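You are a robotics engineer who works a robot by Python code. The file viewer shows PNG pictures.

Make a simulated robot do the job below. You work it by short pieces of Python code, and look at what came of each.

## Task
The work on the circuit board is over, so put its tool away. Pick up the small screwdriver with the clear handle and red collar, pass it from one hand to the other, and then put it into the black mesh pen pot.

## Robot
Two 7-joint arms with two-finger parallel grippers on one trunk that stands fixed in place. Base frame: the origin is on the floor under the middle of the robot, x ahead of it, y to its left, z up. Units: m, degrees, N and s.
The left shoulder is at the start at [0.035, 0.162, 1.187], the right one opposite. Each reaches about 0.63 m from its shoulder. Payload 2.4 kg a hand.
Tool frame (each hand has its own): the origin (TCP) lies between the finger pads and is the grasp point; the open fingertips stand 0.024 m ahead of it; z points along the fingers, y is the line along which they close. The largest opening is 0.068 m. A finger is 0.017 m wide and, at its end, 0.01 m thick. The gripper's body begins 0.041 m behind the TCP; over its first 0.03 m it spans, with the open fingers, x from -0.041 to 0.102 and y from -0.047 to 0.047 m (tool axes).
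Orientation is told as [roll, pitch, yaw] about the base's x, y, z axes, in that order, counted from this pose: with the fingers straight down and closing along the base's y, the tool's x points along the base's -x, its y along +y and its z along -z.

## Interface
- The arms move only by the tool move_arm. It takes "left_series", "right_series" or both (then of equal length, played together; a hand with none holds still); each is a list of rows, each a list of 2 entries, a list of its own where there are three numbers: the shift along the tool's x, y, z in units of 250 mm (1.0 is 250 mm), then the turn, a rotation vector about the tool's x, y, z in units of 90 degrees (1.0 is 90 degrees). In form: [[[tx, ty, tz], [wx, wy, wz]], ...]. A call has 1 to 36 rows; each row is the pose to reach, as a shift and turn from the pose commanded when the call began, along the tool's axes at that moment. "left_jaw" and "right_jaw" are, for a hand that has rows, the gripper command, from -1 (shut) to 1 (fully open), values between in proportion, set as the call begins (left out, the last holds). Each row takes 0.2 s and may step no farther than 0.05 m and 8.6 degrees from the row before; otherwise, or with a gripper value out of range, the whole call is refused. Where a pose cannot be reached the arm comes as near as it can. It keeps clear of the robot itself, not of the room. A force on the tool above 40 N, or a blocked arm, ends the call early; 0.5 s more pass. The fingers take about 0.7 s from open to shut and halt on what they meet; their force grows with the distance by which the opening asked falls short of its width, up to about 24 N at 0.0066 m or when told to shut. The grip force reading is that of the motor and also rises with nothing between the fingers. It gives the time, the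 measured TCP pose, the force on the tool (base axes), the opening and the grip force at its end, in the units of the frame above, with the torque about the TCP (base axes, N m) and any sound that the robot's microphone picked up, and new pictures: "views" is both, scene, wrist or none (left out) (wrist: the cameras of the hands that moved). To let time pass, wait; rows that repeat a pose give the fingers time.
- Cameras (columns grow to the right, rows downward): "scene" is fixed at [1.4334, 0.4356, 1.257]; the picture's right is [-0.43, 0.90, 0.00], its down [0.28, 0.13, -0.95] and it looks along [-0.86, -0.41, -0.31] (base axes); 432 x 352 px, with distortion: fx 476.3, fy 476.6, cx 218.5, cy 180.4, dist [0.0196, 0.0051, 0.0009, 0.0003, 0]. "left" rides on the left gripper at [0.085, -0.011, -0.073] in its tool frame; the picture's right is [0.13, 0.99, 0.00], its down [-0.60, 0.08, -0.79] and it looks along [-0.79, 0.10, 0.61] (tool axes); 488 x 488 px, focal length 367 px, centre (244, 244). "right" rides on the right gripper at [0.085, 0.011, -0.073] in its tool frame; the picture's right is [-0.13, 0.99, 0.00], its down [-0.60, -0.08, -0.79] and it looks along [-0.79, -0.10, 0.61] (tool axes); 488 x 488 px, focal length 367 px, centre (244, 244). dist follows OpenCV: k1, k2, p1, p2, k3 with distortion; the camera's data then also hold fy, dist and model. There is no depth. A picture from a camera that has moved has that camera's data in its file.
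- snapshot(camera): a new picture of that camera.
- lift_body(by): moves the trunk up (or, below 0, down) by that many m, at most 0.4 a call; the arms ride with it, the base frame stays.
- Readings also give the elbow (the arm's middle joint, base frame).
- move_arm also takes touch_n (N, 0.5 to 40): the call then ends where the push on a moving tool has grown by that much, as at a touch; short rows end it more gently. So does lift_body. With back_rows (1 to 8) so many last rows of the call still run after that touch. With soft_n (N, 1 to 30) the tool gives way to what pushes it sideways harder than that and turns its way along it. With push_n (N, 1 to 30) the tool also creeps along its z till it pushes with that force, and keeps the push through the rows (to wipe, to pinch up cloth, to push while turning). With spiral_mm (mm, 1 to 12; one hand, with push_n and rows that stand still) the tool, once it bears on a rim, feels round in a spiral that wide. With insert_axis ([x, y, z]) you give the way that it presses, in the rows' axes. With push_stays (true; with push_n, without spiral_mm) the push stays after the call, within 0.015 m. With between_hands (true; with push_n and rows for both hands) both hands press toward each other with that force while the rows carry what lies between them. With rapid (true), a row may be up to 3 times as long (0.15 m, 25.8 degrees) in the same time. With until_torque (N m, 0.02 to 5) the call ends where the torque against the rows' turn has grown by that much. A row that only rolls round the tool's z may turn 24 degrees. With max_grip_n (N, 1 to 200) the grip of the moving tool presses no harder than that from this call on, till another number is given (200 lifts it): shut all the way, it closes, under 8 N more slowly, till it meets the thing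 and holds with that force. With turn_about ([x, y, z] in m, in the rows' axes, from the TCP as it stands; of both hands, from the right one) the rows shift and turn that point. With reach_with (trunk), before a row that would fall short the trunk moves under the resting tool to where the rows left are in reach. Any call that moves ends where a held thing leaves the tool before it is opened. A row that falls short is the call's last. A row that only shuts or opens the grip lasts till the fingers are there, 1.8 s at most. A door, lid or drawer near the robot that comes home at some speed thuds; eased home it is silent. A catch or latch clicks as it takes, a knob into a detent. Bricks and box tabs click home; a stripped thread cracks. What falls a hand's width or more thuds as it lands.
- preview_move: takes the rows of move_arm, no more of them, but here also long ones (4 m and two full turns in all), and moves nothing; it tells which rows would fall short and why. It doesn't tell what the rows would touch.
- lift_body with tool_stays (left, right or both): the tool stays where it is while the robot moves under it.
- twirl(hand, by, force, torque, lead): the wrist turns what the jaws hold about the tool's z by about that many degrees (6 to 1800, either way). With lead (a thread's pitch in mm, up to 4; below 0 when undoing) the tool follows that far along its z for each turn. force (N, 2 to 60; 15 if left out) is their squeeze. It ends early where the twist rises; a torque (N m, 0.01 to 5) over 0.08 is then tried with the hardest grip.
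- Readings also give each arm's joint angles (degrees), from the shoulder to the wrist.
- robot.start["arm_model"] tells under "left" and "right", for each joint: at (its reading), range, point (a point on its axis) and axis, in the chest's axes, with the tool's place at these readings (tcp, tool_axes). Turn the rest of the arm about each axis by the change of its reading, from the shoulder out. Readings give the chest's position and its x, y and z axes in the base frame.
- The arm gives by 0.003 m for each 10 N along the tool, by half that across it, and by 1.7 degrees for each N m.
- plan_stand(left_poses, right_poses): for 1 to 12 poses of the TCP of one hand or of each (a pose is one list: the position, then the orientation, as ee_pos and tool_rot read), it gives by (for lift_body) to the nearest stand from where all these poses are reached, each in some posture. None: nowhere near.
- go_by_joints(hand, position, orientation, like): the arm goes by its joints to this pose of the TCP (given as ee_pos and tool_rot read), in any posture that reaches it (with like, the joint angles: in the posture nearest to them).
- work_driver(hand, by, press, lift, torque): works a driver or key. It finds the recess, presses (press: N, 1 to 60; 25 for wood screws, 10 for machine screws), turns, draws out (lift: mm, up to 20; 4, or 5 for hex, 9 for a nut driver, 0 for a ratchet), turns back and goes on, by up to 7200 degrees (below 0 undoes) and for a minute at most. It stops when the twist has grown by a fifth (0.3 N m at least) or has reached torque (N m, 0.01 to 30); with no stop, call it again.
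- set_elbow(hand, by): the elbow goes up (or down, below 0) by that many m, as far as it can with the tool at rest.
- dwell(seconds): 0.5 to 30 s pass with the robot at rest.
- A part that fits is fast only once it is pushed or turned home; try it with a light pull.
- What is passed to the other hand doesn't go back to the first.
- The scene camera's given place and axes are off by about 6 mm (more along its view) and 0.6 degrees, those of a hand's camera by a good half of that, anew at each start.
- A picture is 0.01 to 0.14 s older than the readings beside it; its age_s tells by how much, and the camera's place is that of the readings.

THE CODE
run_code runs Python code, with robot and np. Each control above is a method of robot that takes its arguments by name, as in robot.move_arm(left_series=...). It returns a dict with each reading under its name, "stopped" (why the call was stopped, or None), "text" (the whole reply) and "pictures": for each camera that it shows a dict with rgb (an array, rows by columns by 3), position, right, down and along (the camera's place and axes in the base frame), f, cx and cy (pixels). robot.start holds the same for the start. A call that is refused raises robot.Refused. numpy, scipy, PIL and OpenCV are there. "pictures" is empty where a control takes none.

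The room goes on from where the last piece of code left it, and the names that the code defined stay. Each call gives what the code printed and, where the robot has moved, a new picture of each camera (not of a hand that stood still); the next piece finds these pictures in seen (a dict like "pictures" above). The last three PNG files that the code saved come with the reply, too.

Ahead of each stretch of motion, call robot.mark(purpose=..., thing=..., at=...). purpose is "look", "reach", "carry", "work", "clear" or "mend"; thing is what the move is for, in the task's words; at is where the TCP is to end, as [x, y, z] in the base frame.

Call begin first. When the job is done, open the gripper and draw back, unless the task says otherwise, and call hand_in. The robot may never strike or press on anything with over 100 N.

Request:
begin()

```text
The code runs in /workdir/runs/start0.
clock: 0.0
left_ee_pos: [0.3759, 0.1359, 1.1583]
left_tool_rot: [0.0, 0.1, 0.1]
left_force: [-0.5, -0.1, 0.6]
left_moment: [0.0, -0.02, 0.01]
left_finger_gap: 0.0682
left_finger_force: 0.1
left_joint angles: [103.0, 37.0, -70.3, 90.2, -81.9, 115.1, -123.7]
left_elbow: [0.2385, 0.2872, 1.2279]
right_ee_pos: [0.4166, -0.1778, 1.1293]
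right_tool_rot: [0.0, 0.1, 0.1]
right_force: [0.5, -0.7, -0.3]
right_moment: [0.0, -0.02, -0.01]
right_finger_gap: 0.068
right_finger_force: 0.0
right_joint angles: [97.5, 37.6, -68.6, 77.8, -92.3, 113.8, -139.7]
right_elbow: [0.2376, -0.2873, 1.2091]
trunk travel left (down, up): [-0.401, 0.449]
chest position: [0.022, 0.0001, 1.1883]
chest axes: [[0.9977, 0.0, -0.0683], [0.0, 1.0, 0.0002], [0.0683, -0.0002, 0.9977]]
at 0 s; pictures: scene, right, left
```

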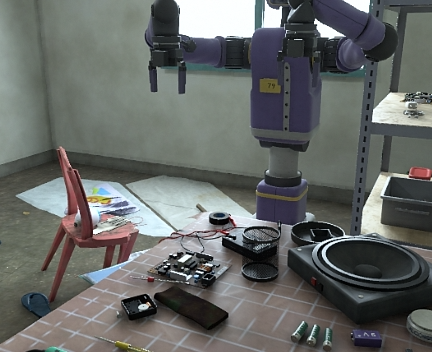

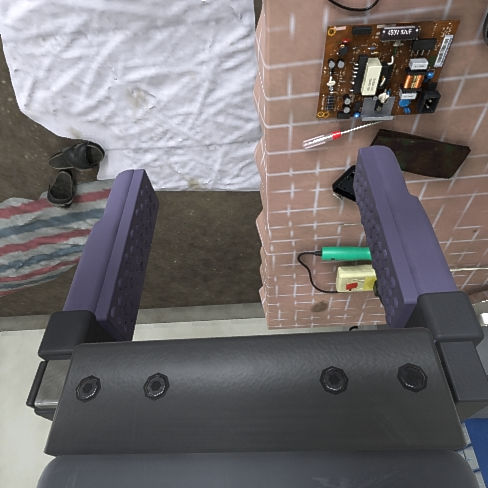

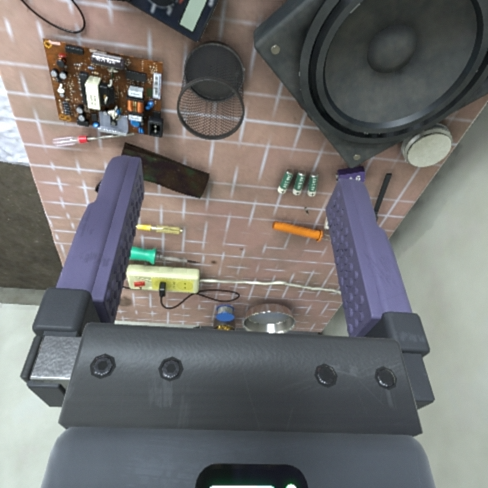

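```python
from PIL import Image
import cv2
S=robot.start
print(S.keys())
P=S['pictures']
for k,p in P.items():
    print(k,{a:(b if a!='rgb' else b.shape) for a,b in p.items()})
print(S['arm_model'])
def crop(p,box,sc,name):
    im=Image.fromarray(p['rgb']).crop(box)
    im=im.resize((im.width*sc,im.height*sc),Image.BICUBIC); im.save(name)
crop(P['scene'],(100,180,432,352),4,'a.png')
crop(P['right'],(270,0,488,220),5,'b.png')
crop(P['left'],(20,0,280,220),5,'c.png')
```

```text
dict_keys(['stopped', 'text', 'clock', 'left_ee_pos', 'left_tool_rot', 'left_force', 'left_moment', 'left_finger_gap', 'left_finger_force', 'left_joint angles', 'left_elbow', 'right_ee_pos', 'right_tool_rot', 'right_force', 'right_moment', 'right_finger_gap', 'right_finger_force', 'right_joint angles', 'right_elbow', 'trunk travel left (down, up)', 'chest position', 'chest axes', 'pictures', 'arm_model'])
scene {'position': array([1.4334, 0.4356, 1.257 ]), 'right': array([-0.4278,  0.9039,  0.    ]), 'down': array([ 0.2783,  0.1317, -0.9514]), 'along': array([-0.86  , -0.407 , -0.3079]), 'f': 476.3, 'cx': 218.5, 'cy': 180.4, 'fy': 476.6, 'dist': array([0.0196, 0.0051, 0.0009, 0.0003, 0.    ]), 'model': 'radial', 'age_s': 0.033, 'rgb': (352, 432, 3)}
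right {'position': array([ 0.3322, -0.168 ,  1.203 ]), 'right': array([ 1.290e-01,  9.917e-01, -9.000e-04]), 'down': array([ 0.6046, -0.078 ,  0.7927]), 'along': array([ 0.7861, -0.1028, -0.6096]), 'f': 366.7, 'cx': 244.0, 'cy': 244.0, 'age_s': 0.037, 'rgb': (488, 488, 3)}
left {'position': array([0.2903, 0.1243, 1.2316]), 'right': array([-0.1288,  0.9917,  0.0011]), 'down': array([0.6053, 0.0777, 0.7922]), 'along': array([ 0.7855,  0.1028, -0.6103]), 'f': 366.7, 'cx': 244.0, 'cy': 244.0, 'age_s': 0.044, 'rgb': (488, 488, 3)}
{'left': {'at': [102.99, 37.02, -70.26, 90.18, -81.87, 115.05, -123.72], 'range': [[-66.0, 170.0], [-23.0, 147.0], [-147.0, 147.0], [2.0, 144.0], [-164.0, 164.0], [-115.0, 115.0], [-172.0, 172.0]], 'point': [[0.0135, 0.1013, 0.0], [0.0135, 0.1624, 0.0], [0.0693, 0.2056, 0.0132], [0.2118, 0.2868, 0.056], [0.2655, 0.2493, 0.0932], [0.3363, 0.1362, 0.1621], [0.3402, 0.1362, 0.1073]], 'axis': [[0.0, -1.0, 0.0002], [-0.2301, 0.0002, 0.9732], [-0.777, -0.6022, -0.1837], [0.4146, -0.2698, -0.8691], [-0.4713, 0.7533, -0.4587], [0.8292, 0.5556, 0.0604], [-0.0725, -0.0002, 0.9974]], 'slides': [False, False, False, False, False, False, False], 'tcp': [0.3483, 0.1362, -0.0034], 'tool_axes': [[-0.9974, -0.0005, -0.0725], [-0.0005, 1.0, 0.0001], [0.0725, 0.0002, -0.9974]]}, 'right': {'at': [97.47, 37.63, -68.55, 77.83, -92.26, 113.76, -139.72], 'range': [[-66.0, 170.0], [-23.0, 147.0], [-147.0, 147.0], [2.0, 144.0], [-164.0, 164.0], [-115.0, 115.0], [-172.0, 172.0]], 'point': [[0.0135, -0.1009, 0.0001], [0.0135, -0.1621, 0.0001], [0.0698, -0.2059, 0.0078], [0.2147, -0.2888, 0.0372], [0.2791, -0.2667, 0.0695], [0.3793, -0.1778, 0.1373], [0.3833, -0.1779, 0.0825]], 'axis': [[0.0, -1.0, 0.0002], [0.1353, -0.0002, -0.9908], [0.7846, -0.6106, 0.1073], [-0.3472, -0.2894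, 0.892], [0.6675, 0.5919, 0.4518], [-0.6445, 0.7631, -0.0475], [0.0725, -0.0009, -0.9974]], 'slides': [False, False, False, False, False, False, False], 'tcp': [0.3913, -0.178, -0.0282], 'tool_axes': [[-0.9974, 0.0003, -0.0725], [0.0004, 1.0, -0.0009], [0.0725, -0.0009, -0.9974]]}}
at 0 s; pictures: a.png, b.png, c.png
```

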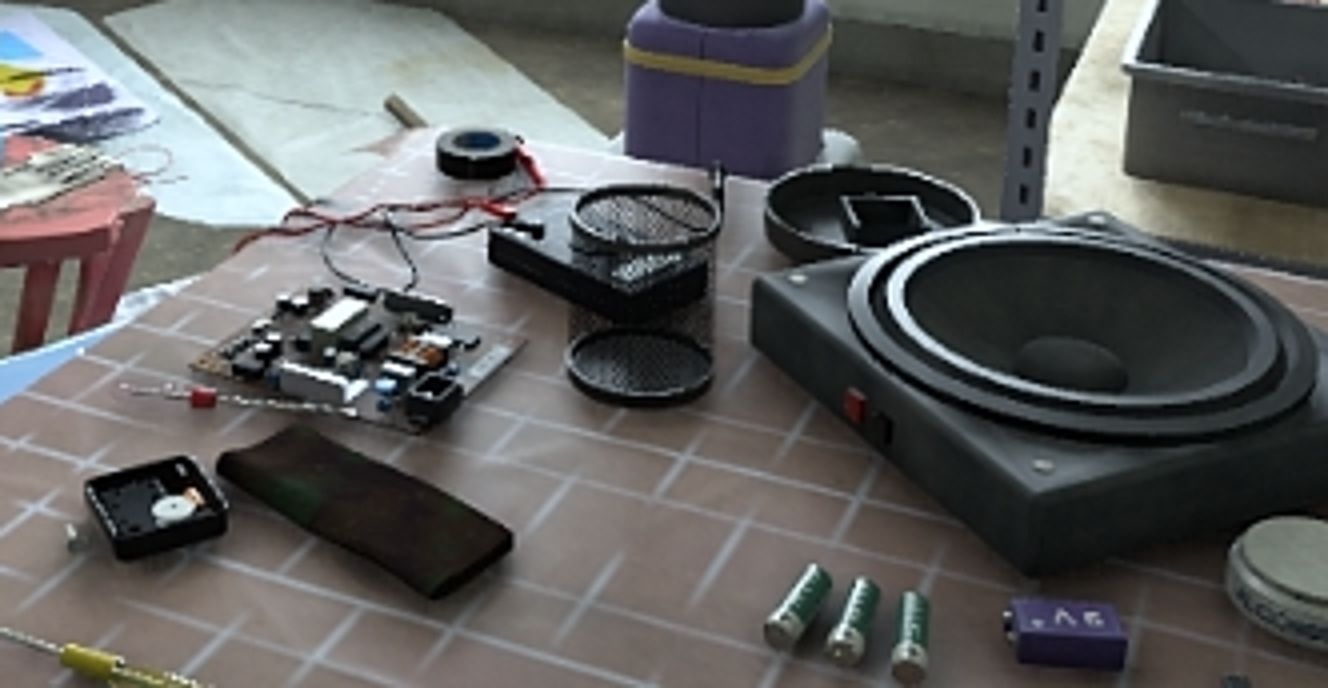

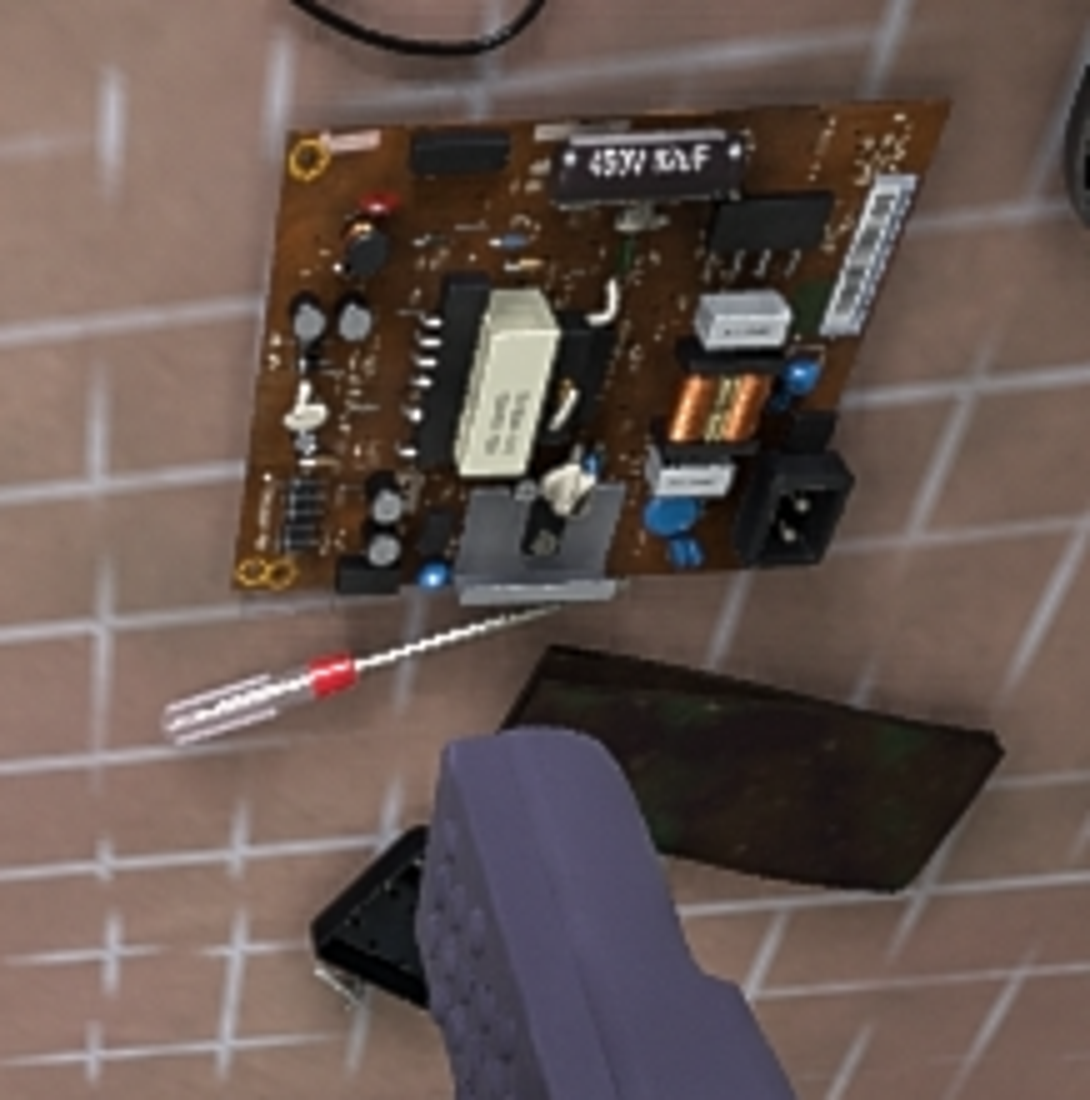

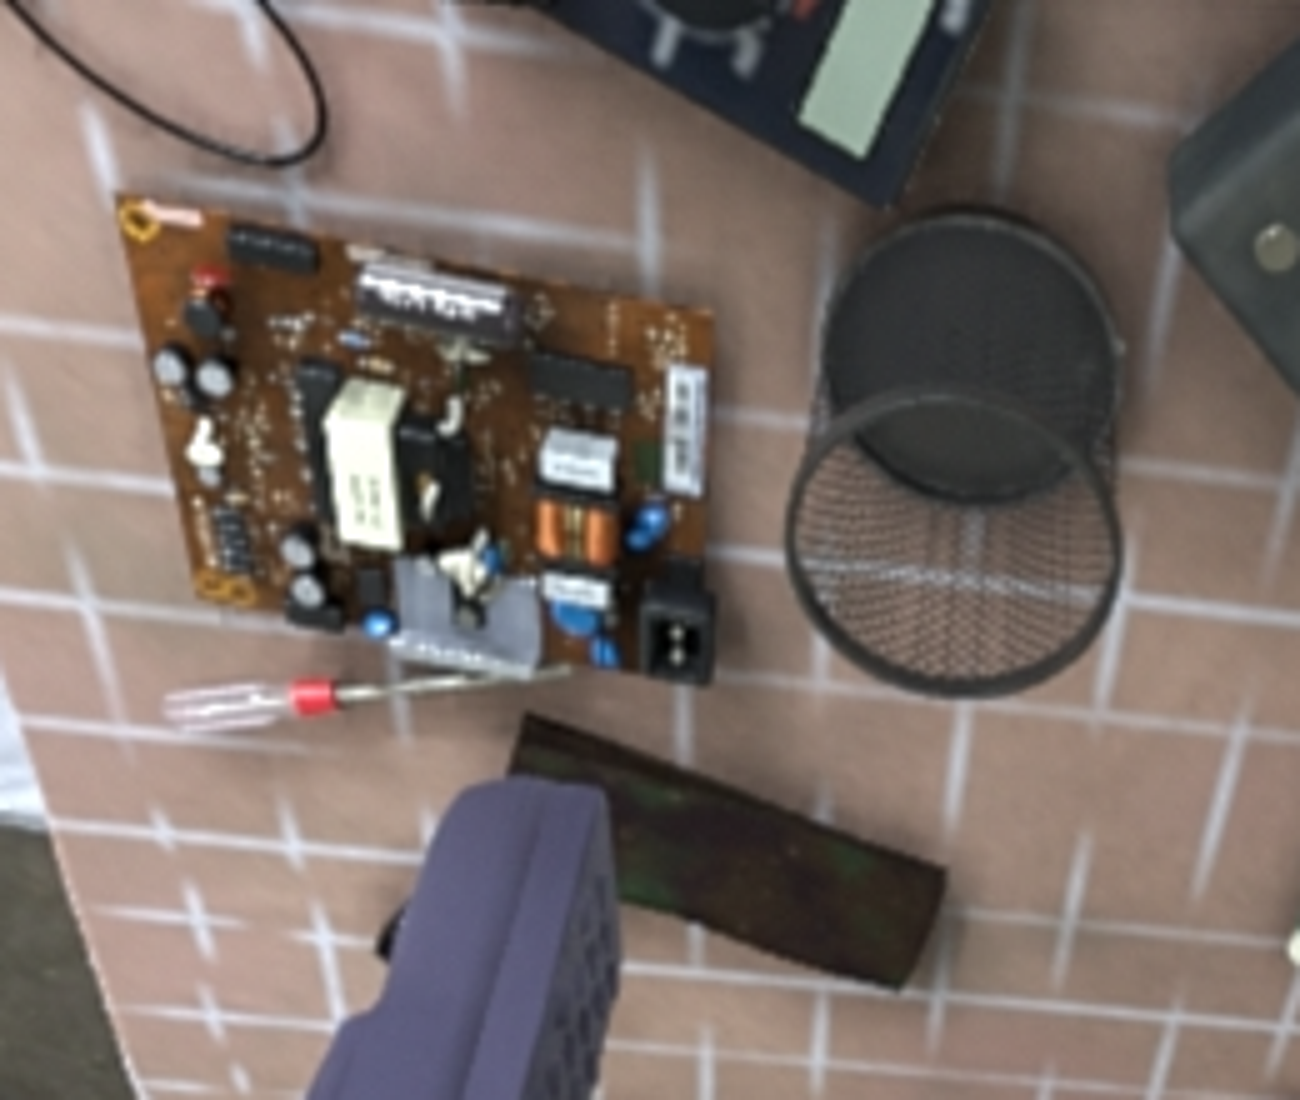

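```python
from scipy.spatial.transform import Rotation as Rot
from scipy.optimize import least_squares
np.set_printoptions(precision=4,suppress=True,linewidth=150)
def ray(p,u,v):
    if 'dist' in p and p['dist'] is not None:
        K=np.array([[p['f'],0,p['cx']],[0,p.get('fy',p['f']),p['cy']],[0,0,1]])
        x,y=cv2.undistortPoints(np.array([[[u,v]]],float),K,np.array(p['dist']))[0,0]
    else:
        x=(u-p['cx'])/p['f']; y=(v-p['cy'])/p['f']
    d=x*np.array(p['right'])+y*np.array(p['down'])+np.array(p['along'])
    return np.array(p['position']),d/np.linalg.norm(d)
def proj(p,X):
    d=np.array(X)-p['position']
    c=np.array([d@p['right'],d@p['down'],d@p['along']])
    if 'dist' in p and p['dist'] is not None:
        K=np.array([[p['f'],0,p['cx']],[0,p.get('fy',p['f']),p['cy']],[0,0,1]])
        return cv2.projectPoints(c[None],np.zeros(3),np.zeros(3),K,np.array(p['dist']))[0][0,0]
    return np.array([p['cx']+p['f']*c[0]/c[2],p['cy']+p['f']*c[1]/c[2]])
def tri(obs):
    A=np.zeros((3,3));b=np.zeros(3)
    for p,(u,v) in obs:
        o,d=ray(p,u,v);M=np.eye(3)-np.outer(d,d);A+=M;b+=M@o
    X=np.linalg.solve(A,b)
    return X,[np.round(proj(p,X)-np.array(uv),1) for p,uv in obs]
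def onz(p,u,v,z):
    o,d=ray(p,u,v);return o+d*(z-o[2])/d[2]
sa=lambda x,y:(100+x/4-.5,180+y/4-.5)
ra=lambda x,y:(270+x/5-.5,y/5-.5)
la=lambda x,y:(20+x/5-.5,y/5-.5)
sc,rc,lc=P['scene'],P['right'],P['left']
pts={'collar':(sa(203,398),ra(333,675),la(313,697)),
'butt':(sa(122,387),ra(167,727),la(165,710)),
'tip':(sa(360,413),ra(628,585),la(572,668)),
'pcb_fl':(sa(190,370),ra(232,590),la(195,598)),
'pcb_br':(sa(528,340),ra(950,100),la(714,312)),
'pcb_bl':(None,ra(289,131),la(117,195)),
'stone':(sa(513,535),ra(1003,745),la(945,872)),
}
for k,(a,b,c) in pts.items():
    obs=[(p,uv) for p,uv in ((sc,a),(rc,b),(lc,c)) if uv]
    print(k,tri(obs),tri(obs[-2:]))
print('pot rim',tri([(sc,sa(645,217)),(lc,la(955,545))]))
print('pot base',tri([(sc,sa(640,365)),(lc,la(972,355))]))
```

```text
collar (array([ 0.6785, -0.0803,  0.7451]), [array([ 1. , -0.5]), array([-2.8,  1. ]), array([1.9, 0.1])]) (array([ 0.6695, -0.0784,  0.7561]), [array([0. , 0.3]), array([ 0. , -0.2])])
butt (array([ 0.6889, -0.1274,  0.7461]), [array([ 0. , -0.6]), array([-1.6,  0.1]), array([2. , 0.1])]) (array([ 0.6819, -0.1258,  0.755 ]), [array([ 0. , -0.1]), array([0. , 0.1])])
tip (array([0.6572, 0.0015, 0.7452]), [array([ 0.3, -0.5]), array([-1.9,  0.2]), array([1.5, 0.3])]) (array([0.6517, 0.0012, 0.7527]), [array([ 0. , -0.2]), array([0. , 0.2])])
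pcb_fl (array([ 0.6489, -0.1094,  0.7406]), [array([ 0.5, -0.6]), array([-2.5,  1. ]), array([ 2.2, -0.2])]) (array([ 0.6408, -0.1074,  0.7517]), [array([0.1, 0.4]), array([-0. , -0.4])])
pcb_br (array([0.5402, 0.0492, 0.7429]), [array([ 1.5, -0.6]), array([-4.5,  1.9]), array([1., 0.])]) (array([0.5352, 0.0494, 0.752 ]), [array([0. , 0.5]), array([ 0. , -0.4])])
pcb_bl (array([ 0.5247, -0.097 ,  0.7497]), [array([0.2, 1.6]), array([-0.3, -1.4])]) (array([ 0.5247, -0.097 ,  0.7497]), [array([0.2, 1.6]), array([-0.3, -1.4])])
stone (array([0.7259, 0.1219, 0.7472]), [array([ 0.9, -0.9]), array([-3.4, -0.4]), array([1.5, 1. ])]) (array([0.7159, 0.1193, 0.7584]), [array([-0. , -0.9]), array([0. , 0.8])])
pot rim (array([0.5444, 0.1163, 0.832 ]), [array([0.4, 0.1]), array([-0.6,  0.1])])
pot base (array([0.5436, 0.1158, 0.7426]), [array([0.4, 0.1]), array([-0.6,  0.1])])
at 0 s; pictures: none, as the robot has not moved
```

```python
def t(**k):
    try:
        r=robot.plan_stand(**k); print(r['text'] if isinstance(r,dict) else r)
    except Exception as e: print('ERR',e)
t(right_poses=[[0.676,-0.088,0.765,0,0,-77]])
t(left_poses=[[0.676,-0.088,0.765,0,0,103]])
t(left_poses=[[0.544,0.116,0.88,0,0,120],[0.544,0.116,1.0,0,0,120]])
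t(right_poses=[[0.676,-0.088,0.765,0,0,-77],[0.676,-0.088,0.86,0,0,-77]],left_poses=[[0.544,0.116,0.88,0,0,120],[0.544,0.116,1.0,0,0,120]])
crop(P['scene'],(120,0,400,130),5,'a.png')
crop(P['right'],(295,105,405,160),12,'b.png')
```

```text
by: None
by: None
by: None
by: None
at 0 s; pictures: scene, a.png, b.png
```

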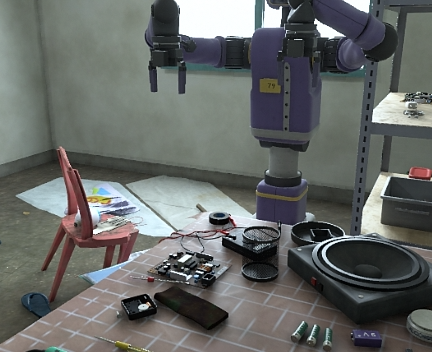

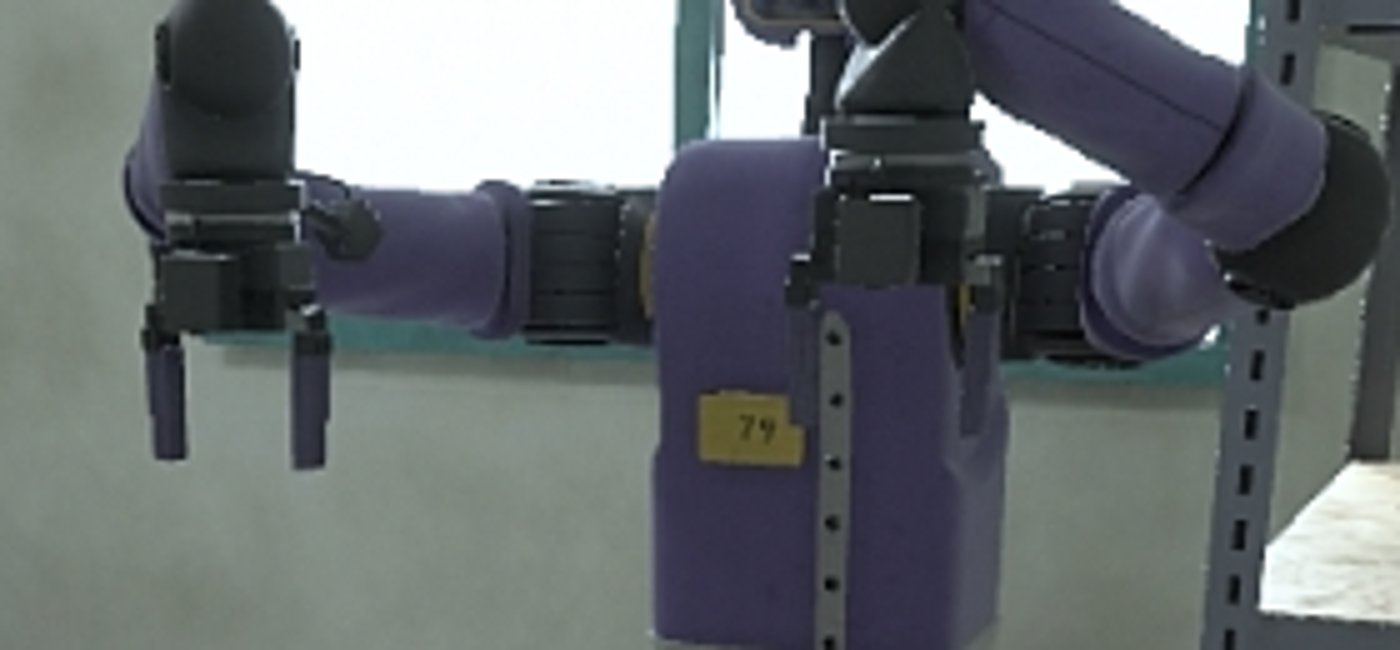

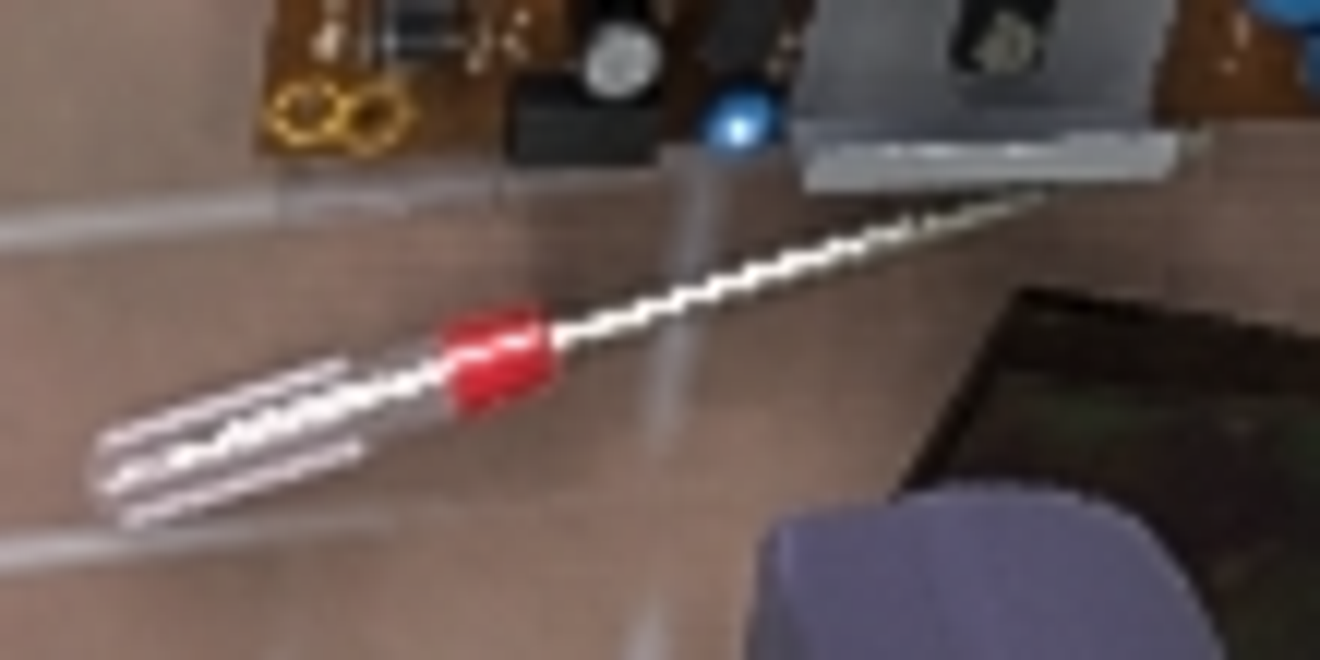

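```python
R0=np.diag([-1.,1,-1])
def Rof(rpy): return Rot.from_euler('xyz',rpy,degrees=True).as_matrix()@R0
def rpyof(R): return Rot.from_matrix(R@R0.T).as_euler('xyz',degrees=True)
def ps(hand,poses):
    r=robot.plan_stand(**{hand+'_poses':[[float(x) for x in list(p)+list(rpyof(R))] for p,R in poses]})
    return r.get('by')
for pitch in (0,-15,-30,-45,-60,-75):
  print(pitch,[ps('right',[([x,-0.088,0.765],Rot.from_euler('y',pitch,degrees=True).as_matrix()@Rof([0,0,-90]))]) for x in (0.4,0.5,0.55,0.6,0.64,0.676)])
```

```text
0 [-0.2, -0.3, None, None, None, None]
-15 [-0.1, -0.3, -0.3, None, None, None]
-30 [-0.1, -0.2, -0.4, -0.4, None, None]
-45 [-0.1, -0.2, -0.3, -0.4, -0.4, None]
-60 [-0.1, -0.2, -0.3, -0.4, -0.4, -0.4]
-75 [-0.2, -0.2, -0.3, -0.3, -0.4, -0.4]
at 0 s; pictures: scene
```

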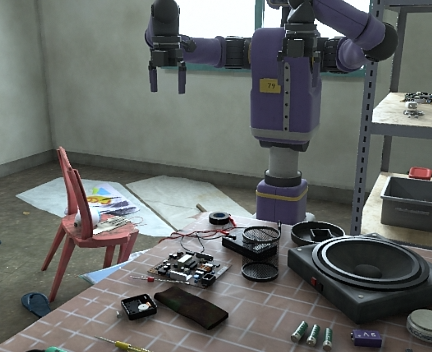

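```python
import time
def Ry(a): return Rot.from_euler('y',a,degrees=True).as_matrix()
def Rz(a): return Rot.from_euler('z',a,degrees=True).as_matrix()
def Rx(a): return Rot.from_euler('x',a,degrees=True).as_matrix()
def maxx(hand,y,z,R,lo=0.4,hi=0.9):
    by=None
    for i in range(8):
        m=(lo+hi)/2
        b=ps(hand,[([m,y,z],R)])
        if b is None: hi=m
        else: lo=m;by=b
    return lo,by
t0=time.time()
for pitch,z in ((0,0.765),(-20,0.765),(-45,0.765),(-60,0.765),(-90,0.765),(-90,0.6),(-90,1.0),(-90,1.2),(-90,1.5)):
    R=Ry(pitch)@Rof([0,0,-90])
    x,by=maxx('right',-0.162,z,R)
    print(pitch,z,round(x,4),by,'wrist',np.array([x,-0.162,z])-0.166*R[:,2],time.time()-t0)
```

```text
0 0.765 0.525 -0.4 wrist [ 0.525 -0.162  0.931] 0.3156559467315674
-20 0.765 0.5855 -0.4 wrist [ 0.5288 -0.162   0.921 ] 0.6385843753814697
-45 0.765 0.6578 -0.4 wrist [ 0.5404 -0.162   0.8824] 0.9603312015533447
-60 0.765 0.691 -0.4 wrist [ 0.5473 -0.162   0.848 ] 1.2866978645324707
-90 0.765 0.7184 -0.4 wrist [ 0.5524 -0.162   0.765 ] 1.597102165222168
-90 0.6 0.6793 -0.4 wrist [ 0.5133 -0.162   0.6   ] 1.9257845878601074
-90 1.0 0.6754 -0.3 wrist [ 0.5094 -0.162   1.    ] 2.31827449798584
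-90 1.2 0.6402 0.0 wrist [ 0.4742 -0.162   1.2   ] 2.640504837036133
-90 1.5 0.6246 0.3 wrist [ 0.4586 -0.162   1.5   ] 2.9544122219085693
at 0 s; pictures: scene
```

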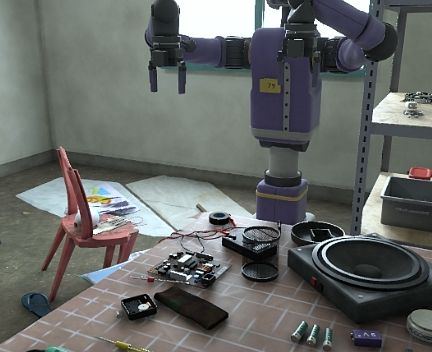

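```python
AM=S['arm_model']
def fk(hand,q,chest=None,pts=False):
    m=AM[hand];R=np.eye(3);t=np.zeros(3);ps_=[]
    for i in range(7):
        a=np.array(m['axis'][i]);a=a/np.linalg.norm(a);p=np.array(m['point'][i])
        ps_.append(R@p+t)
        Ri=Rot.from_rotvec(a*np.radians(q[i]-m['at'][i])).as_matrix()
        t=R@(p-Ri@p)+t;R=R@Ri
    pos=R@np.array(m['tcp'])+t;Rt=R@np.array(m['tool_axes']).T
    if chest is not None:
        c,C=chest;pos=C@pos+c;Rt=C@Rt;ps_=[C@p+c for p in ps_]
    return (pos,Rt,ps_) if pts else (pos,Rt)
def chestof(r): return np.array(r['chest position']),np.array(r['chest axes']).T
ch0=chestof(S)
for h in('left','right'): print(fk(h,S[h+'_joint angles'],ch0),S[h+'_ee_pos'])
for e in (2,10,15,20,25,30,40,50):
    q=list(AM['right']['at']);q[3]=e
    p,R,pp=fk('right',q,pts=True);print(e,np.linalg.norm(pp[5]-pp[1]),np.linalg.norm(p-pp[5]))
def rel(p0,R0_,p,R):
    return [[float(x) for x in R0_.T@(np.array(p)-p0)/0.25],[float(x) for x in Rot.from_matrix(R0_.T@R).as_rotvec(degrees=True)/90]]
p0=np.array(S['right_ee_pos']);Rr0=Rof(S['right_tool_rot'])
for x in (0.63,0.65,0.66,0.70):
    print(x,robot.preview_move(right_series=[rel(p0,Rr0,[x,-0.162,1.187],Ry(-90)@Rof([0,0,-90]))])['text'])
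for x in (0.46,0.48,0.49,0.52):
    print(x,robot.preview_move(right_series=[rel(p0,Rr0,[x,-0.162,1.187-0.166],Rof([0,0,-90]))])['text'])
for th in (20,30,40,50):
    print(th,robot.preview_move(right_series=[rel(p0,Rr0,[0.67,-0.088,0.76],Rz(13)@Ry(-th)@Rof([0,0,-90]))])['text'])
```

```text
(array([0.3692, 0.1364, 1.161 ]), array([[-1.0001, -0.0005,  0.004 ],
       [-0.0005,  1.    ,  0.0021],
       [-0.004 ,  0.0021, -1.0001]])) [0.3759, 0.1359, 1.1583]
(array([ 0.4105, -0.178 ,  1.1334]), array([[-1.0001,  0.001 ,  0.0039],
       [ 0.0009,  1.    , -0.0022],
       [-0.0039, -0.0022, -1.0001]])) [0.4166, -0.1778, 1.1293]
2 0.46085098448033907 0.16593459554896922
10 0.4628245934705995 0.16593459554896917
15 0.46291501535713886 0.16593459554896922
20 0.4621256316848293 0.16593459554896925
25 0.4604579521805845 0.16593459554896925
30 0.45791516650678354 0.16593459554896925
40 0.4502253974807319 0.16593459554896925
50 0.43911514745746516 0.16593459554896922
0.63 right hand would fall short: row 1 (row 1: joint 5 at its end (1 is at the shoulder); short by 0.015 m and 8.0 degrees; another posture of the arm reaches the last pose; with reach_with the robot looks for a place from which the rows are in reach)
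0.65 right hand would fall short: row 1 (row 1: joint 5 at its end (1 is at the shoulder); short by 0.013 m and 7.0 degrees; another posture of the arm reaches the last pose; with reach_with the robot looks for a place from which the rows are in reach)
0.66 right hand would fall short: row 1 (row 1: joint 5 at its end (1 is at the shoulder); short by 0.01 m and 5.0 degrees; another posture of the arm reaches the last pose; with reach_with the robot looks for a place from which the rows are in reach)
0.7 right hand would fall short: row 1 (row 1: the arm is stretched; short by 0.039 m and 16.0 degrees; no clear posture reaches the last pose from here; with reach_with the robot looks for a place from which the rows are in reach)
0.46 every row is in reach
0.48 every row is in reach
0.49 every row is in reach
0.52 right hand would fall short: row 1 (row 1: the arm is stretched; short by 0.028 m and 16.0 degrees; no clear posture reaches the last pose from here; it does with the tool turned by [21.0, -21.0, 0.0] degrees about the base axes; with reach_with the robot looks for a place from which the rows are in reach)
20 right hand would fall short: row 1 (row 1: the arm is stretched; short by 0.271 m and 47.0 degrees; no clear posture reaches the last pose from here; with reach_with the robot looks for a place from which the rows are in reach)
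30 right hand would fall short: row 1 (row 1: the arm is stretched; short by 0.249 m and 45.0 degrees; no clear posture reaches the last pose from here; with reach_with the robot looks for a place from which the rows are in reach)
40 right hand would fall short: row 1 (row 1: the arm is stretched; short by 0.224 m and 42.0 degrees; no clear posture reaches the last pose from here; with reach_with the robot looks for a place from which the rows are in reach)
50 right hand would fall short: row 1 (row 1: the arm is stretched; short by 0.205 m and 40.0 degrees; the last pose is in reach with the trunk moved by -0.3 m; with reach_with the robot looks for a place from which the rows are in reach)
at 0 s; pictures: scene
```

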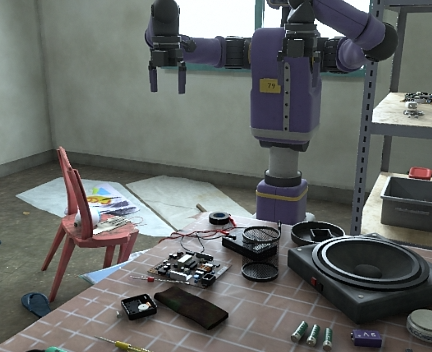

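```python
def projN(p,X):
    d=X-p['position'];c=np.stack([d@p['right'],d@p['down'],d@p['along']],-1)
    x=c[...,0]/c[...,2];y=c[...,1]/c[...,2]
    if 'dist' in p:
        k1,k2,p1,p2,k3=p['dist'];r2=x*x+y*y;f=1+k1*r2+k2*r2*r2
        x,y=x*f+2*p1*x*y+p2*(r2+2*x*x),y*f+p1*(r2+2*y*y)+2*p2*x*y
    return p['cx']+p['f']*x,p['cy']+p.get('fy',p['f'])*y
def ortho(p,z,xr,yr,res,name,step=0.05):
    xs=np.arange(xr[1],xr[0],-res);ys=np.arange(yr[1],yr[0],-res)
    X=np.stack(list(np.meshgrid(xs,ys,indexing='ij'))+[np.full((len(xs),len(ys)),z)],-1)
    u,v=projN(p,X)
    im=cv2.remap(np.ascontiguousarray(p['rgb']),u.astype('f'),v.astype('f'),cv2.INTER_CUBIC)
    for x in np.arange(np.ceil(xr[0]/step)*step,xr[1],step):
        r=int(round((xr[1]-x)/res));cv2.line(im,(0,r),(im.shape[1],r),(0,255,255),1);cv2.putText(im,'%.2f'%x,(2,r-2),0,0.45,(255,255,0),1)
    for y in np.arange(np.ceil(yr[0]/step)*step,yr[1],step):
        c=int(round((yr[1]-y)/res));cv2.line(im,(c,0),(c,im.shape[0]),(0,255,255),1);cv2.putText(im,'%.2f'%y,(c+2,12),0,0.45,(255,255,0),1)
    Image.fromarray(im).save(name)
ortho(sc,0.74,(0.15,0.85),(-0.3,0.55),0.0008,'a.png')
ortho(rc,0.745,(0.48,0.8),(-0.25,0.1),0.00035,'b.png')
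crop(rc,(60,130,460,350),3,'c.png')
```

```text
at 0 s; pictures: a.png, b.png, c.png
```

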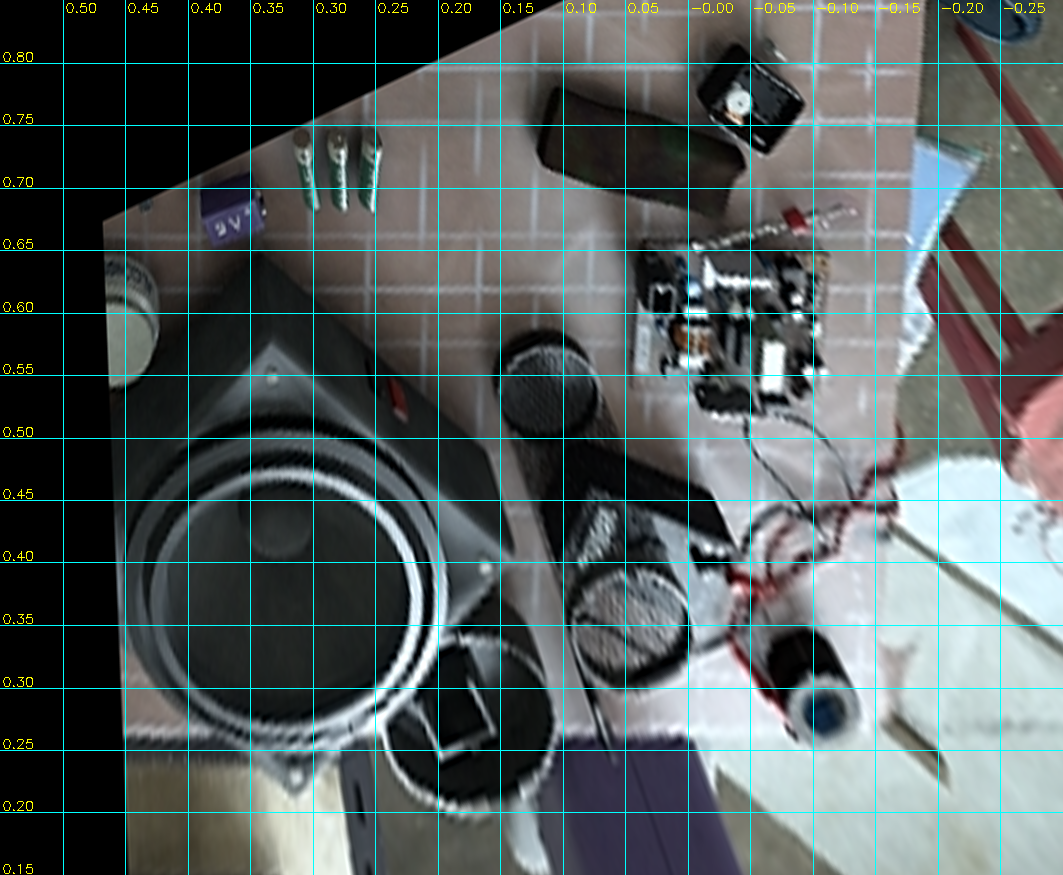

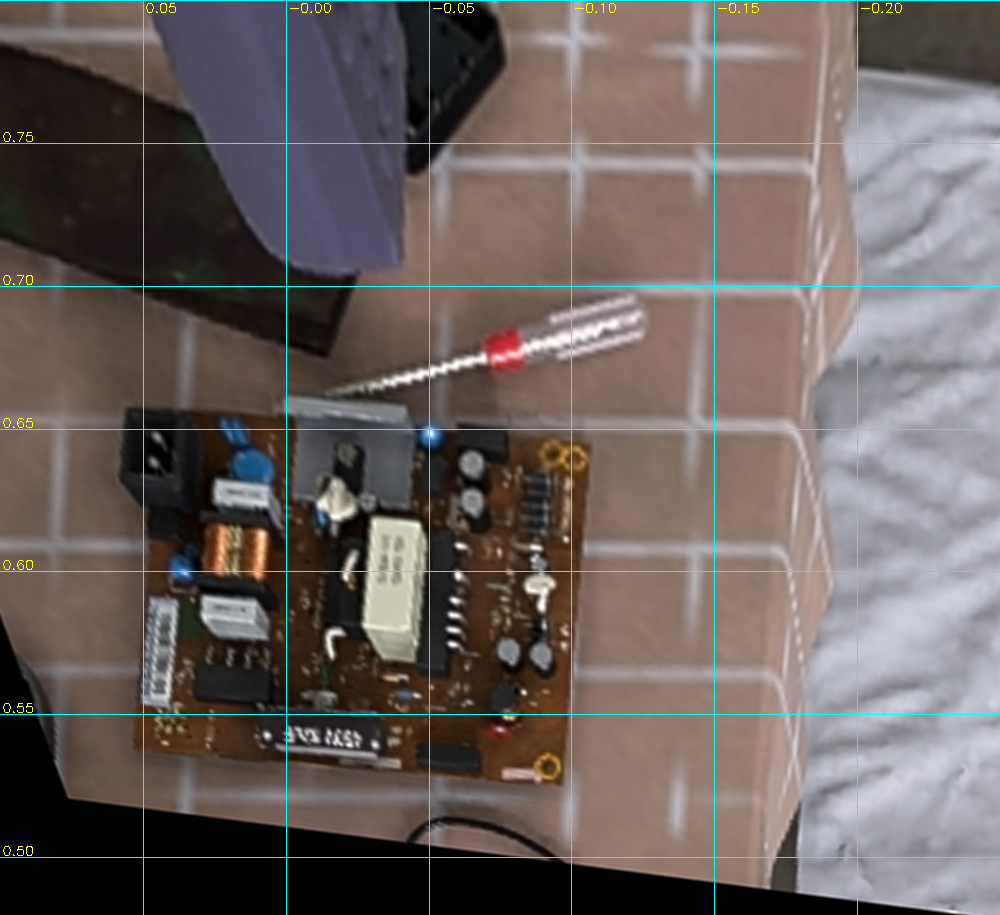

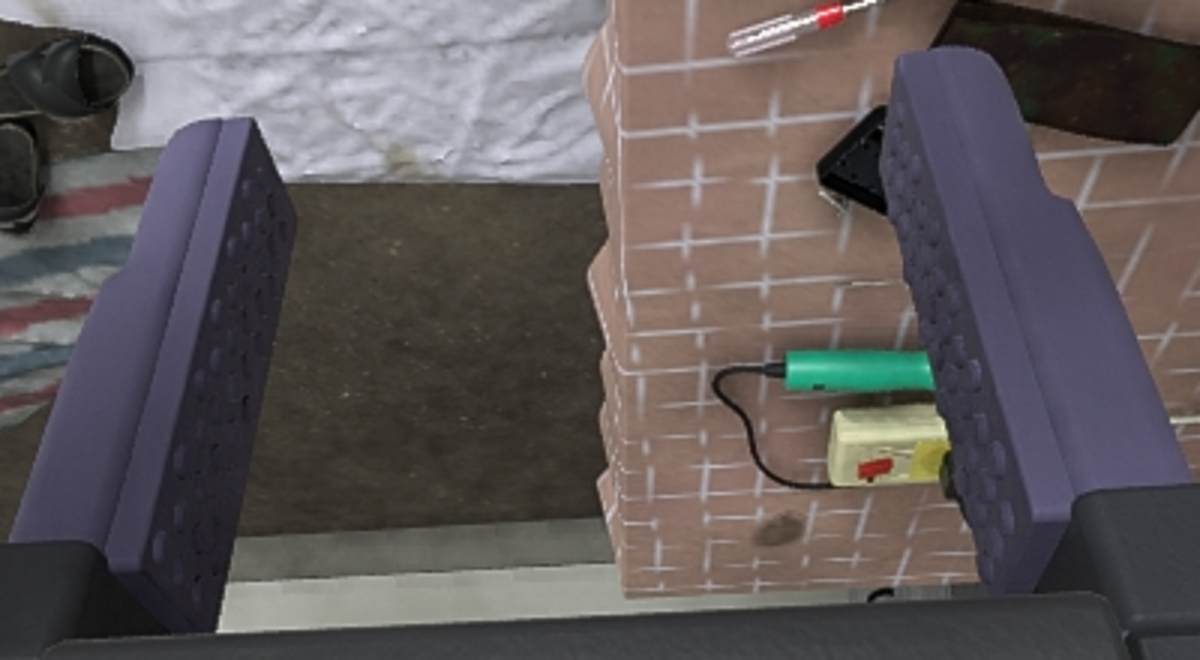

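```python
def hand_R(head,phi,roll=0):
    # heading of the fingers, angle from straight down, camera on top; roll about the fingers
    return Rz(head)@Ry(-phi)@Rof([0,0,180])@Rz(roll)
def ease(n,a=0.25):
    t=np.arange(1,n+1)/n;v=1/(1-a)
    return np.where(t<a,v*t*t/(2*a),np.where(t>1-a,1-v*(1-t)**2/(2*a),v*(t-a/2)))
cmd={h:(np.array(S[h+'_ee_pos']),Rof(S[h+'_tool_rot'])) for h in('left','right')}
def line(h,p,R,n,start=None,ss=None):
    a,A=start or cmd[h];w=Rot.from_matrix(A.T@R).as_rotvec()
    return [(a+(np.array(p)-a)*s,A@Rot.from_rotvec(w*s).as_matrix()) for s in (ease(n) if ss is None else ss)]
def swing(h,p,R,n,start=None):
    a,A=start or cmd[h];ax=np.cross(A[:,2],R[:,2]);ang=np.arctan2(np.linalg.norm(ax),A[:,2]@R[:,2]);ax=ax/np.linalg.norm(ax)
    tw=Rot.from_matrix((Rot.from_rotvec(ax*ang).as_matrix()@A).T@R).as_rotvec(degrees=True)[2]
    return [(a+(np.array(p)-a)*s,Rot.from_rotvec(ax*ang*s).as_matrix()@A@Rz(tw*s)) for s in ease(n)]
def rows(h,path): return [rel(*cmd[h],p,R) for p,R in path]
def steps(h,path):
    L=[cmd[h]]+path
    return max(np.linalg.norm(a[0]-b[0]) for a,b in zip(L,L[1:])),max(np.degrees(Rot.from_matrix(a[1].T@b[1]).magnitude()) for a,b in zip(L,L[1:]))
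def ik(h,p,R,q0,ch):
    lim=np.array(AM[h]['range'])
    def f(q):
        a,A=fk(h,q,ch);return np.r_[(a-p)*1000,Rot.from_matrix(A.T@R).as_rotvec(degrees=True)*3,(q-q0)*0.05]
    r=least_squares(f,np.clip(q0,lim[:,0]+.01,lim[:,1]-.01),bounds=(lim[:,0],lim[:,1]));return r.x,np.linalg.norm(r.fun[:6])
def prev(**paths): return robot.preview_move(**{h+'_series':rows(h,p) for h,p in paths.items()})['text']
LOG=[]
def go(left=None,right=None,**k):
    paths={h:p for h,p in(('left',left),('right',right)) if p}
    r=robot.move_arm(**{h+'_series':rows(h,p) for h,p in paths.items()},**k)
    for h,p in paths.items():
        cmd[h]=p[-1] if not r['stopped'] else pose(r,h)
    LOG.append(r);print(r['text']);return r
def pose(r,h): return np.array(r[h+'_ee_pos']),Rof(r[h+'_tool_rot'])
pr=swing('right',[0.53,-0.14,0.96],hand_R(20,47),27)
pl=swing('left',[0.42,0.12,1.04],hand_R(-55,65),27)
print(steps('right',pr),steps('left',pl),prev(left=pl,right=pr))
for h,pa in(('right',pr),('left',pl)):
    q=np.array(S[h+'_joint angles'])
    for i,(p,R) in enumerate(pa):
        q,e=ik(h,p,R,q,ch0)
        if i%5==1:print(h,q.round(),round(e,1),fk(h,q,ch0,True)[2][3])
    for s in(.25,.5,.75,1):
        ch=(ch0[0]+np.array([0.078*s*s,0,-0.4*s]),Ry(4+14*s*s))
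        q,e=ik(h,p,R,q,ch);print(' ',s,q.round(),round(e,1),fk(h,q,ch,True)[2][3])
```

```text
(np.float64(0.01023436864092923), np.float64(8.239902134982762)) (np.float64(0.0062839404302714764), np.float64(6.951451211160584)) every row is in reach
right [  97.   37.  -69.   76.  -93.  112. -139.] 0.0 [ 0.2411 -0.2852  1.2085]
right [  92.   39.  -68.   80.  -98.  102. -112.] 0.0 [ 0.2376 -0.2925  1.1898]
right [  82.   40.  -65.   84. -108.   87.  -73.] 0.0 [ 0.2312 -0.2989  1.1584]
right [  71.   40.  -61.   84. -119.   71.  -34.] 0.0 [ 0.2239 -0.2968  1.1221]
right [  59.   35.  -54.   79. -130.   56.    1.] 0.0 [ 0.2158 -0.282   1.0826]
right [  55.   32.  -50.   75. -134.   49.   12.] 0.0 [ 0.2127 -0.2715  1.0669]
  0.25 [  66.   35.  -47.   84. -129.   66.   16.] 0.0 [ 0.2308 -0.2839  1.0049]
  0.5 [  82.   35.  -44.   86. -123.   81.   17.] 0.0 [ 0.2601 -0.2826  0.951 ]
  0.75 [ 103.   30.  -41.   80. -119.   95.   16.] 0.0 [ 0.2936 -0.2686  0.9092]
  1 [ 128.   23.  -39.   63. -117.  105.   12.] 0.1 [ 0.3177 -0.2412  0.8827]
left [ 102.   37.  -71.   88.  -83.  114. -123.] 0.0 [0.2386 0.2853 1.2275]
left [  97.   43.  -68.   96.  -84.  102. -103.] 0.0 [0.2259 0.3082 1.2087]
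left [ 87.  52. -65. 104. -87.  82. -75.] 0.0 [0.2004 0.3376 1.179 ]
left [ 74.  60. -63. 109. -89.  60. -51.] 0.0 [0.1721 0.3575 1.1521]
left [ 61.  63. -61. 108. -84.  37. -34.] 0.0 [0.1519 0.3647 1.1282]
left [ 55.  62. -60. 106. -77.  30. -33.] 0.0 [0.147  0.3637 1.1167]
  0.25 [ 71.  64. -55. 111. -78.  43. -18.] 0.0 [0.1597 0.3685 1.0517]
  0.5 [ 90.  61. -50. 107. -75.  59.  -7.] 0.0 [0.1911 0.361  0.9868]
  0.75 [113.  52. -47.  95. -72.  75.  -0.] 0.1 [0.2345 0.3392 0.9359]
  1 [140.  39. -47.  73. -71.  91.   1.] 0.1 [0.2693 0.2998 0.905 ]
at 0 s; pictures: scene
```

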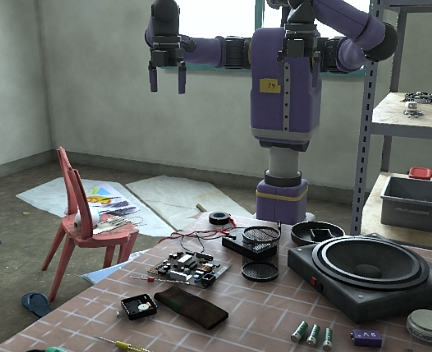

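```python
pr=swing('right',[0.55,-0.135,0.93],hand_R(20,47),27)
pl=swing('left',[0.42,0.12,1.04],hand_R(-55,65),27)
t_=prev(left=pl,right=pr);print(t_)
if t_=='every row is in reach':
    robot.mark(purpose='reach',thing='small screwdriver with the clear handle and red collar',at=[0.55,-0.135,0.93])
    r1=go(left=pl,right=pr,views='both')
```

```text
every row is in reach
clock: 6.7
left_ee_pos: [0.4184, 0.1203, 1.0396]
left_tool_rot: [-0.4, 65.0, 124.3]
left_force: [0.3, 0.0, 0.0]
left_moment: [0.0, -0.03, -0.01]
left_finger_gap: 0.0682
left_finger_force: 0.1
left_joint angles: [63.3, 65.5, -70.1, 108.8, -73.6, 24.9, -34.3]
left_elbow: [0.1453, 0.3699, 1.1313]
right_ee_pos: [0.549, -0.1343, 0.9342]
right_tool_rot: [0.4, 46.9, -159.6]
right_force: [-1.0, 1.1, -0.5]
right_moment: [-0.02, -0.01, 0.0]
right_finger_gap: 0.068
right_finger_force: 0.1
right_joint angles: [63.2, 31.1, -68.1, 64.5, -127.8, 37.2, 16.3]
right_elbow: [0.2276, -0.2634, 1.0851]
left joints allow a turn about the tool's z of: [140.0, -310.0]
right joints allow a turn about the tool's z of: [200.0, -270.0]
trunk travel left (down, up): [-0.401, 0.449]
chest position: [0.0212, 0.0001, 1.1871]
chest axes: [[0.9977, 0.0, -0.0683], [0.0, 1.0, -0.0005], [0.0683, 0.0005, 0.9977]]
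at 7 s; pictures: scene, right, left
```

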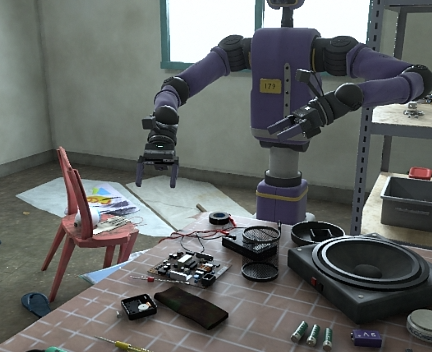

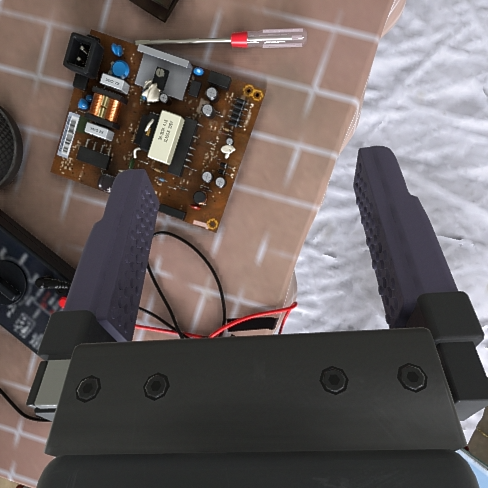

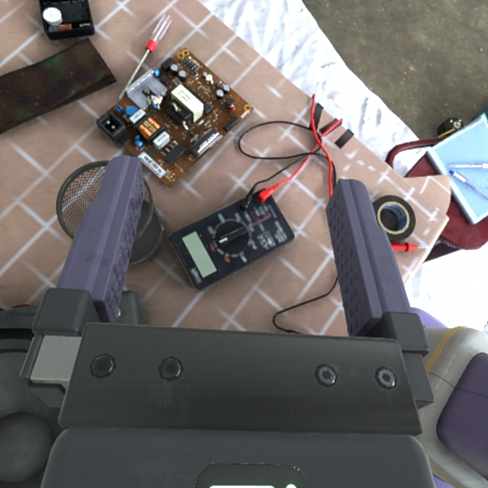

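```python
P1=r1['pictures']
for h in('left','right'):
    p,R=fk(h,r1[h+'_joint angles'],chestof(r1));print(p,rpyof(R),r1[h+'_ee_pos'])
    for r in (S,r1):
        p,R=pose(r,h);c=r['pictures'][h];print('  cam',R.T@(c['position']-p),R.T@c['right'],R.T@c['along'])
    print(seen[h]['position'],P1[h]['position'])
crop(seen['right'],(120,0,320,130),7,'a.png')
crop(seen['left'],(90,0,270,200),6,'b.png')
crop(seen['scene'],(200,0,400,240),4,'c.png')
```

```text
[0.4116 0.1193 1.0425] [ -0.9002  65.2278 123.8193] [0.4184, 0.1203, 1.0396]
  cam [ 0.0857 -0.0115 -0.0732] [ 0.1271  0.9919 -0.0009] [-0.7867  0.1014  0.6089]
  cam [ 0.0851 -0.0097 -0.0735] [0.1301 0.9915 0.0001] [-0.7862  0.1031  0.6094]
[0.4087 0.1508 1.1478] [0.4087 0.1508 1.1478]
[ 0.5429 -0.1358  0.9356] [   0.7621   47.2863 -159.3498] [0.549, -0.1343, 0.9342]
  cam [ 0.0845  0.0099 -0.0736] [-0.1307  0.9915  0.0007] [-0.787  -0.1042  0.6082]
  cam [ 0.0842  0.0127 -0.0724] [-0.1296  0.9916 -0.001 ] [-0.7846 -0.1019  0.6117]
[ 0.5575 -0.1441  1.0452] [ 0.5575 -0.1441  1.0452]
at 7 s; pictures: a.png, b.png, c.png
```

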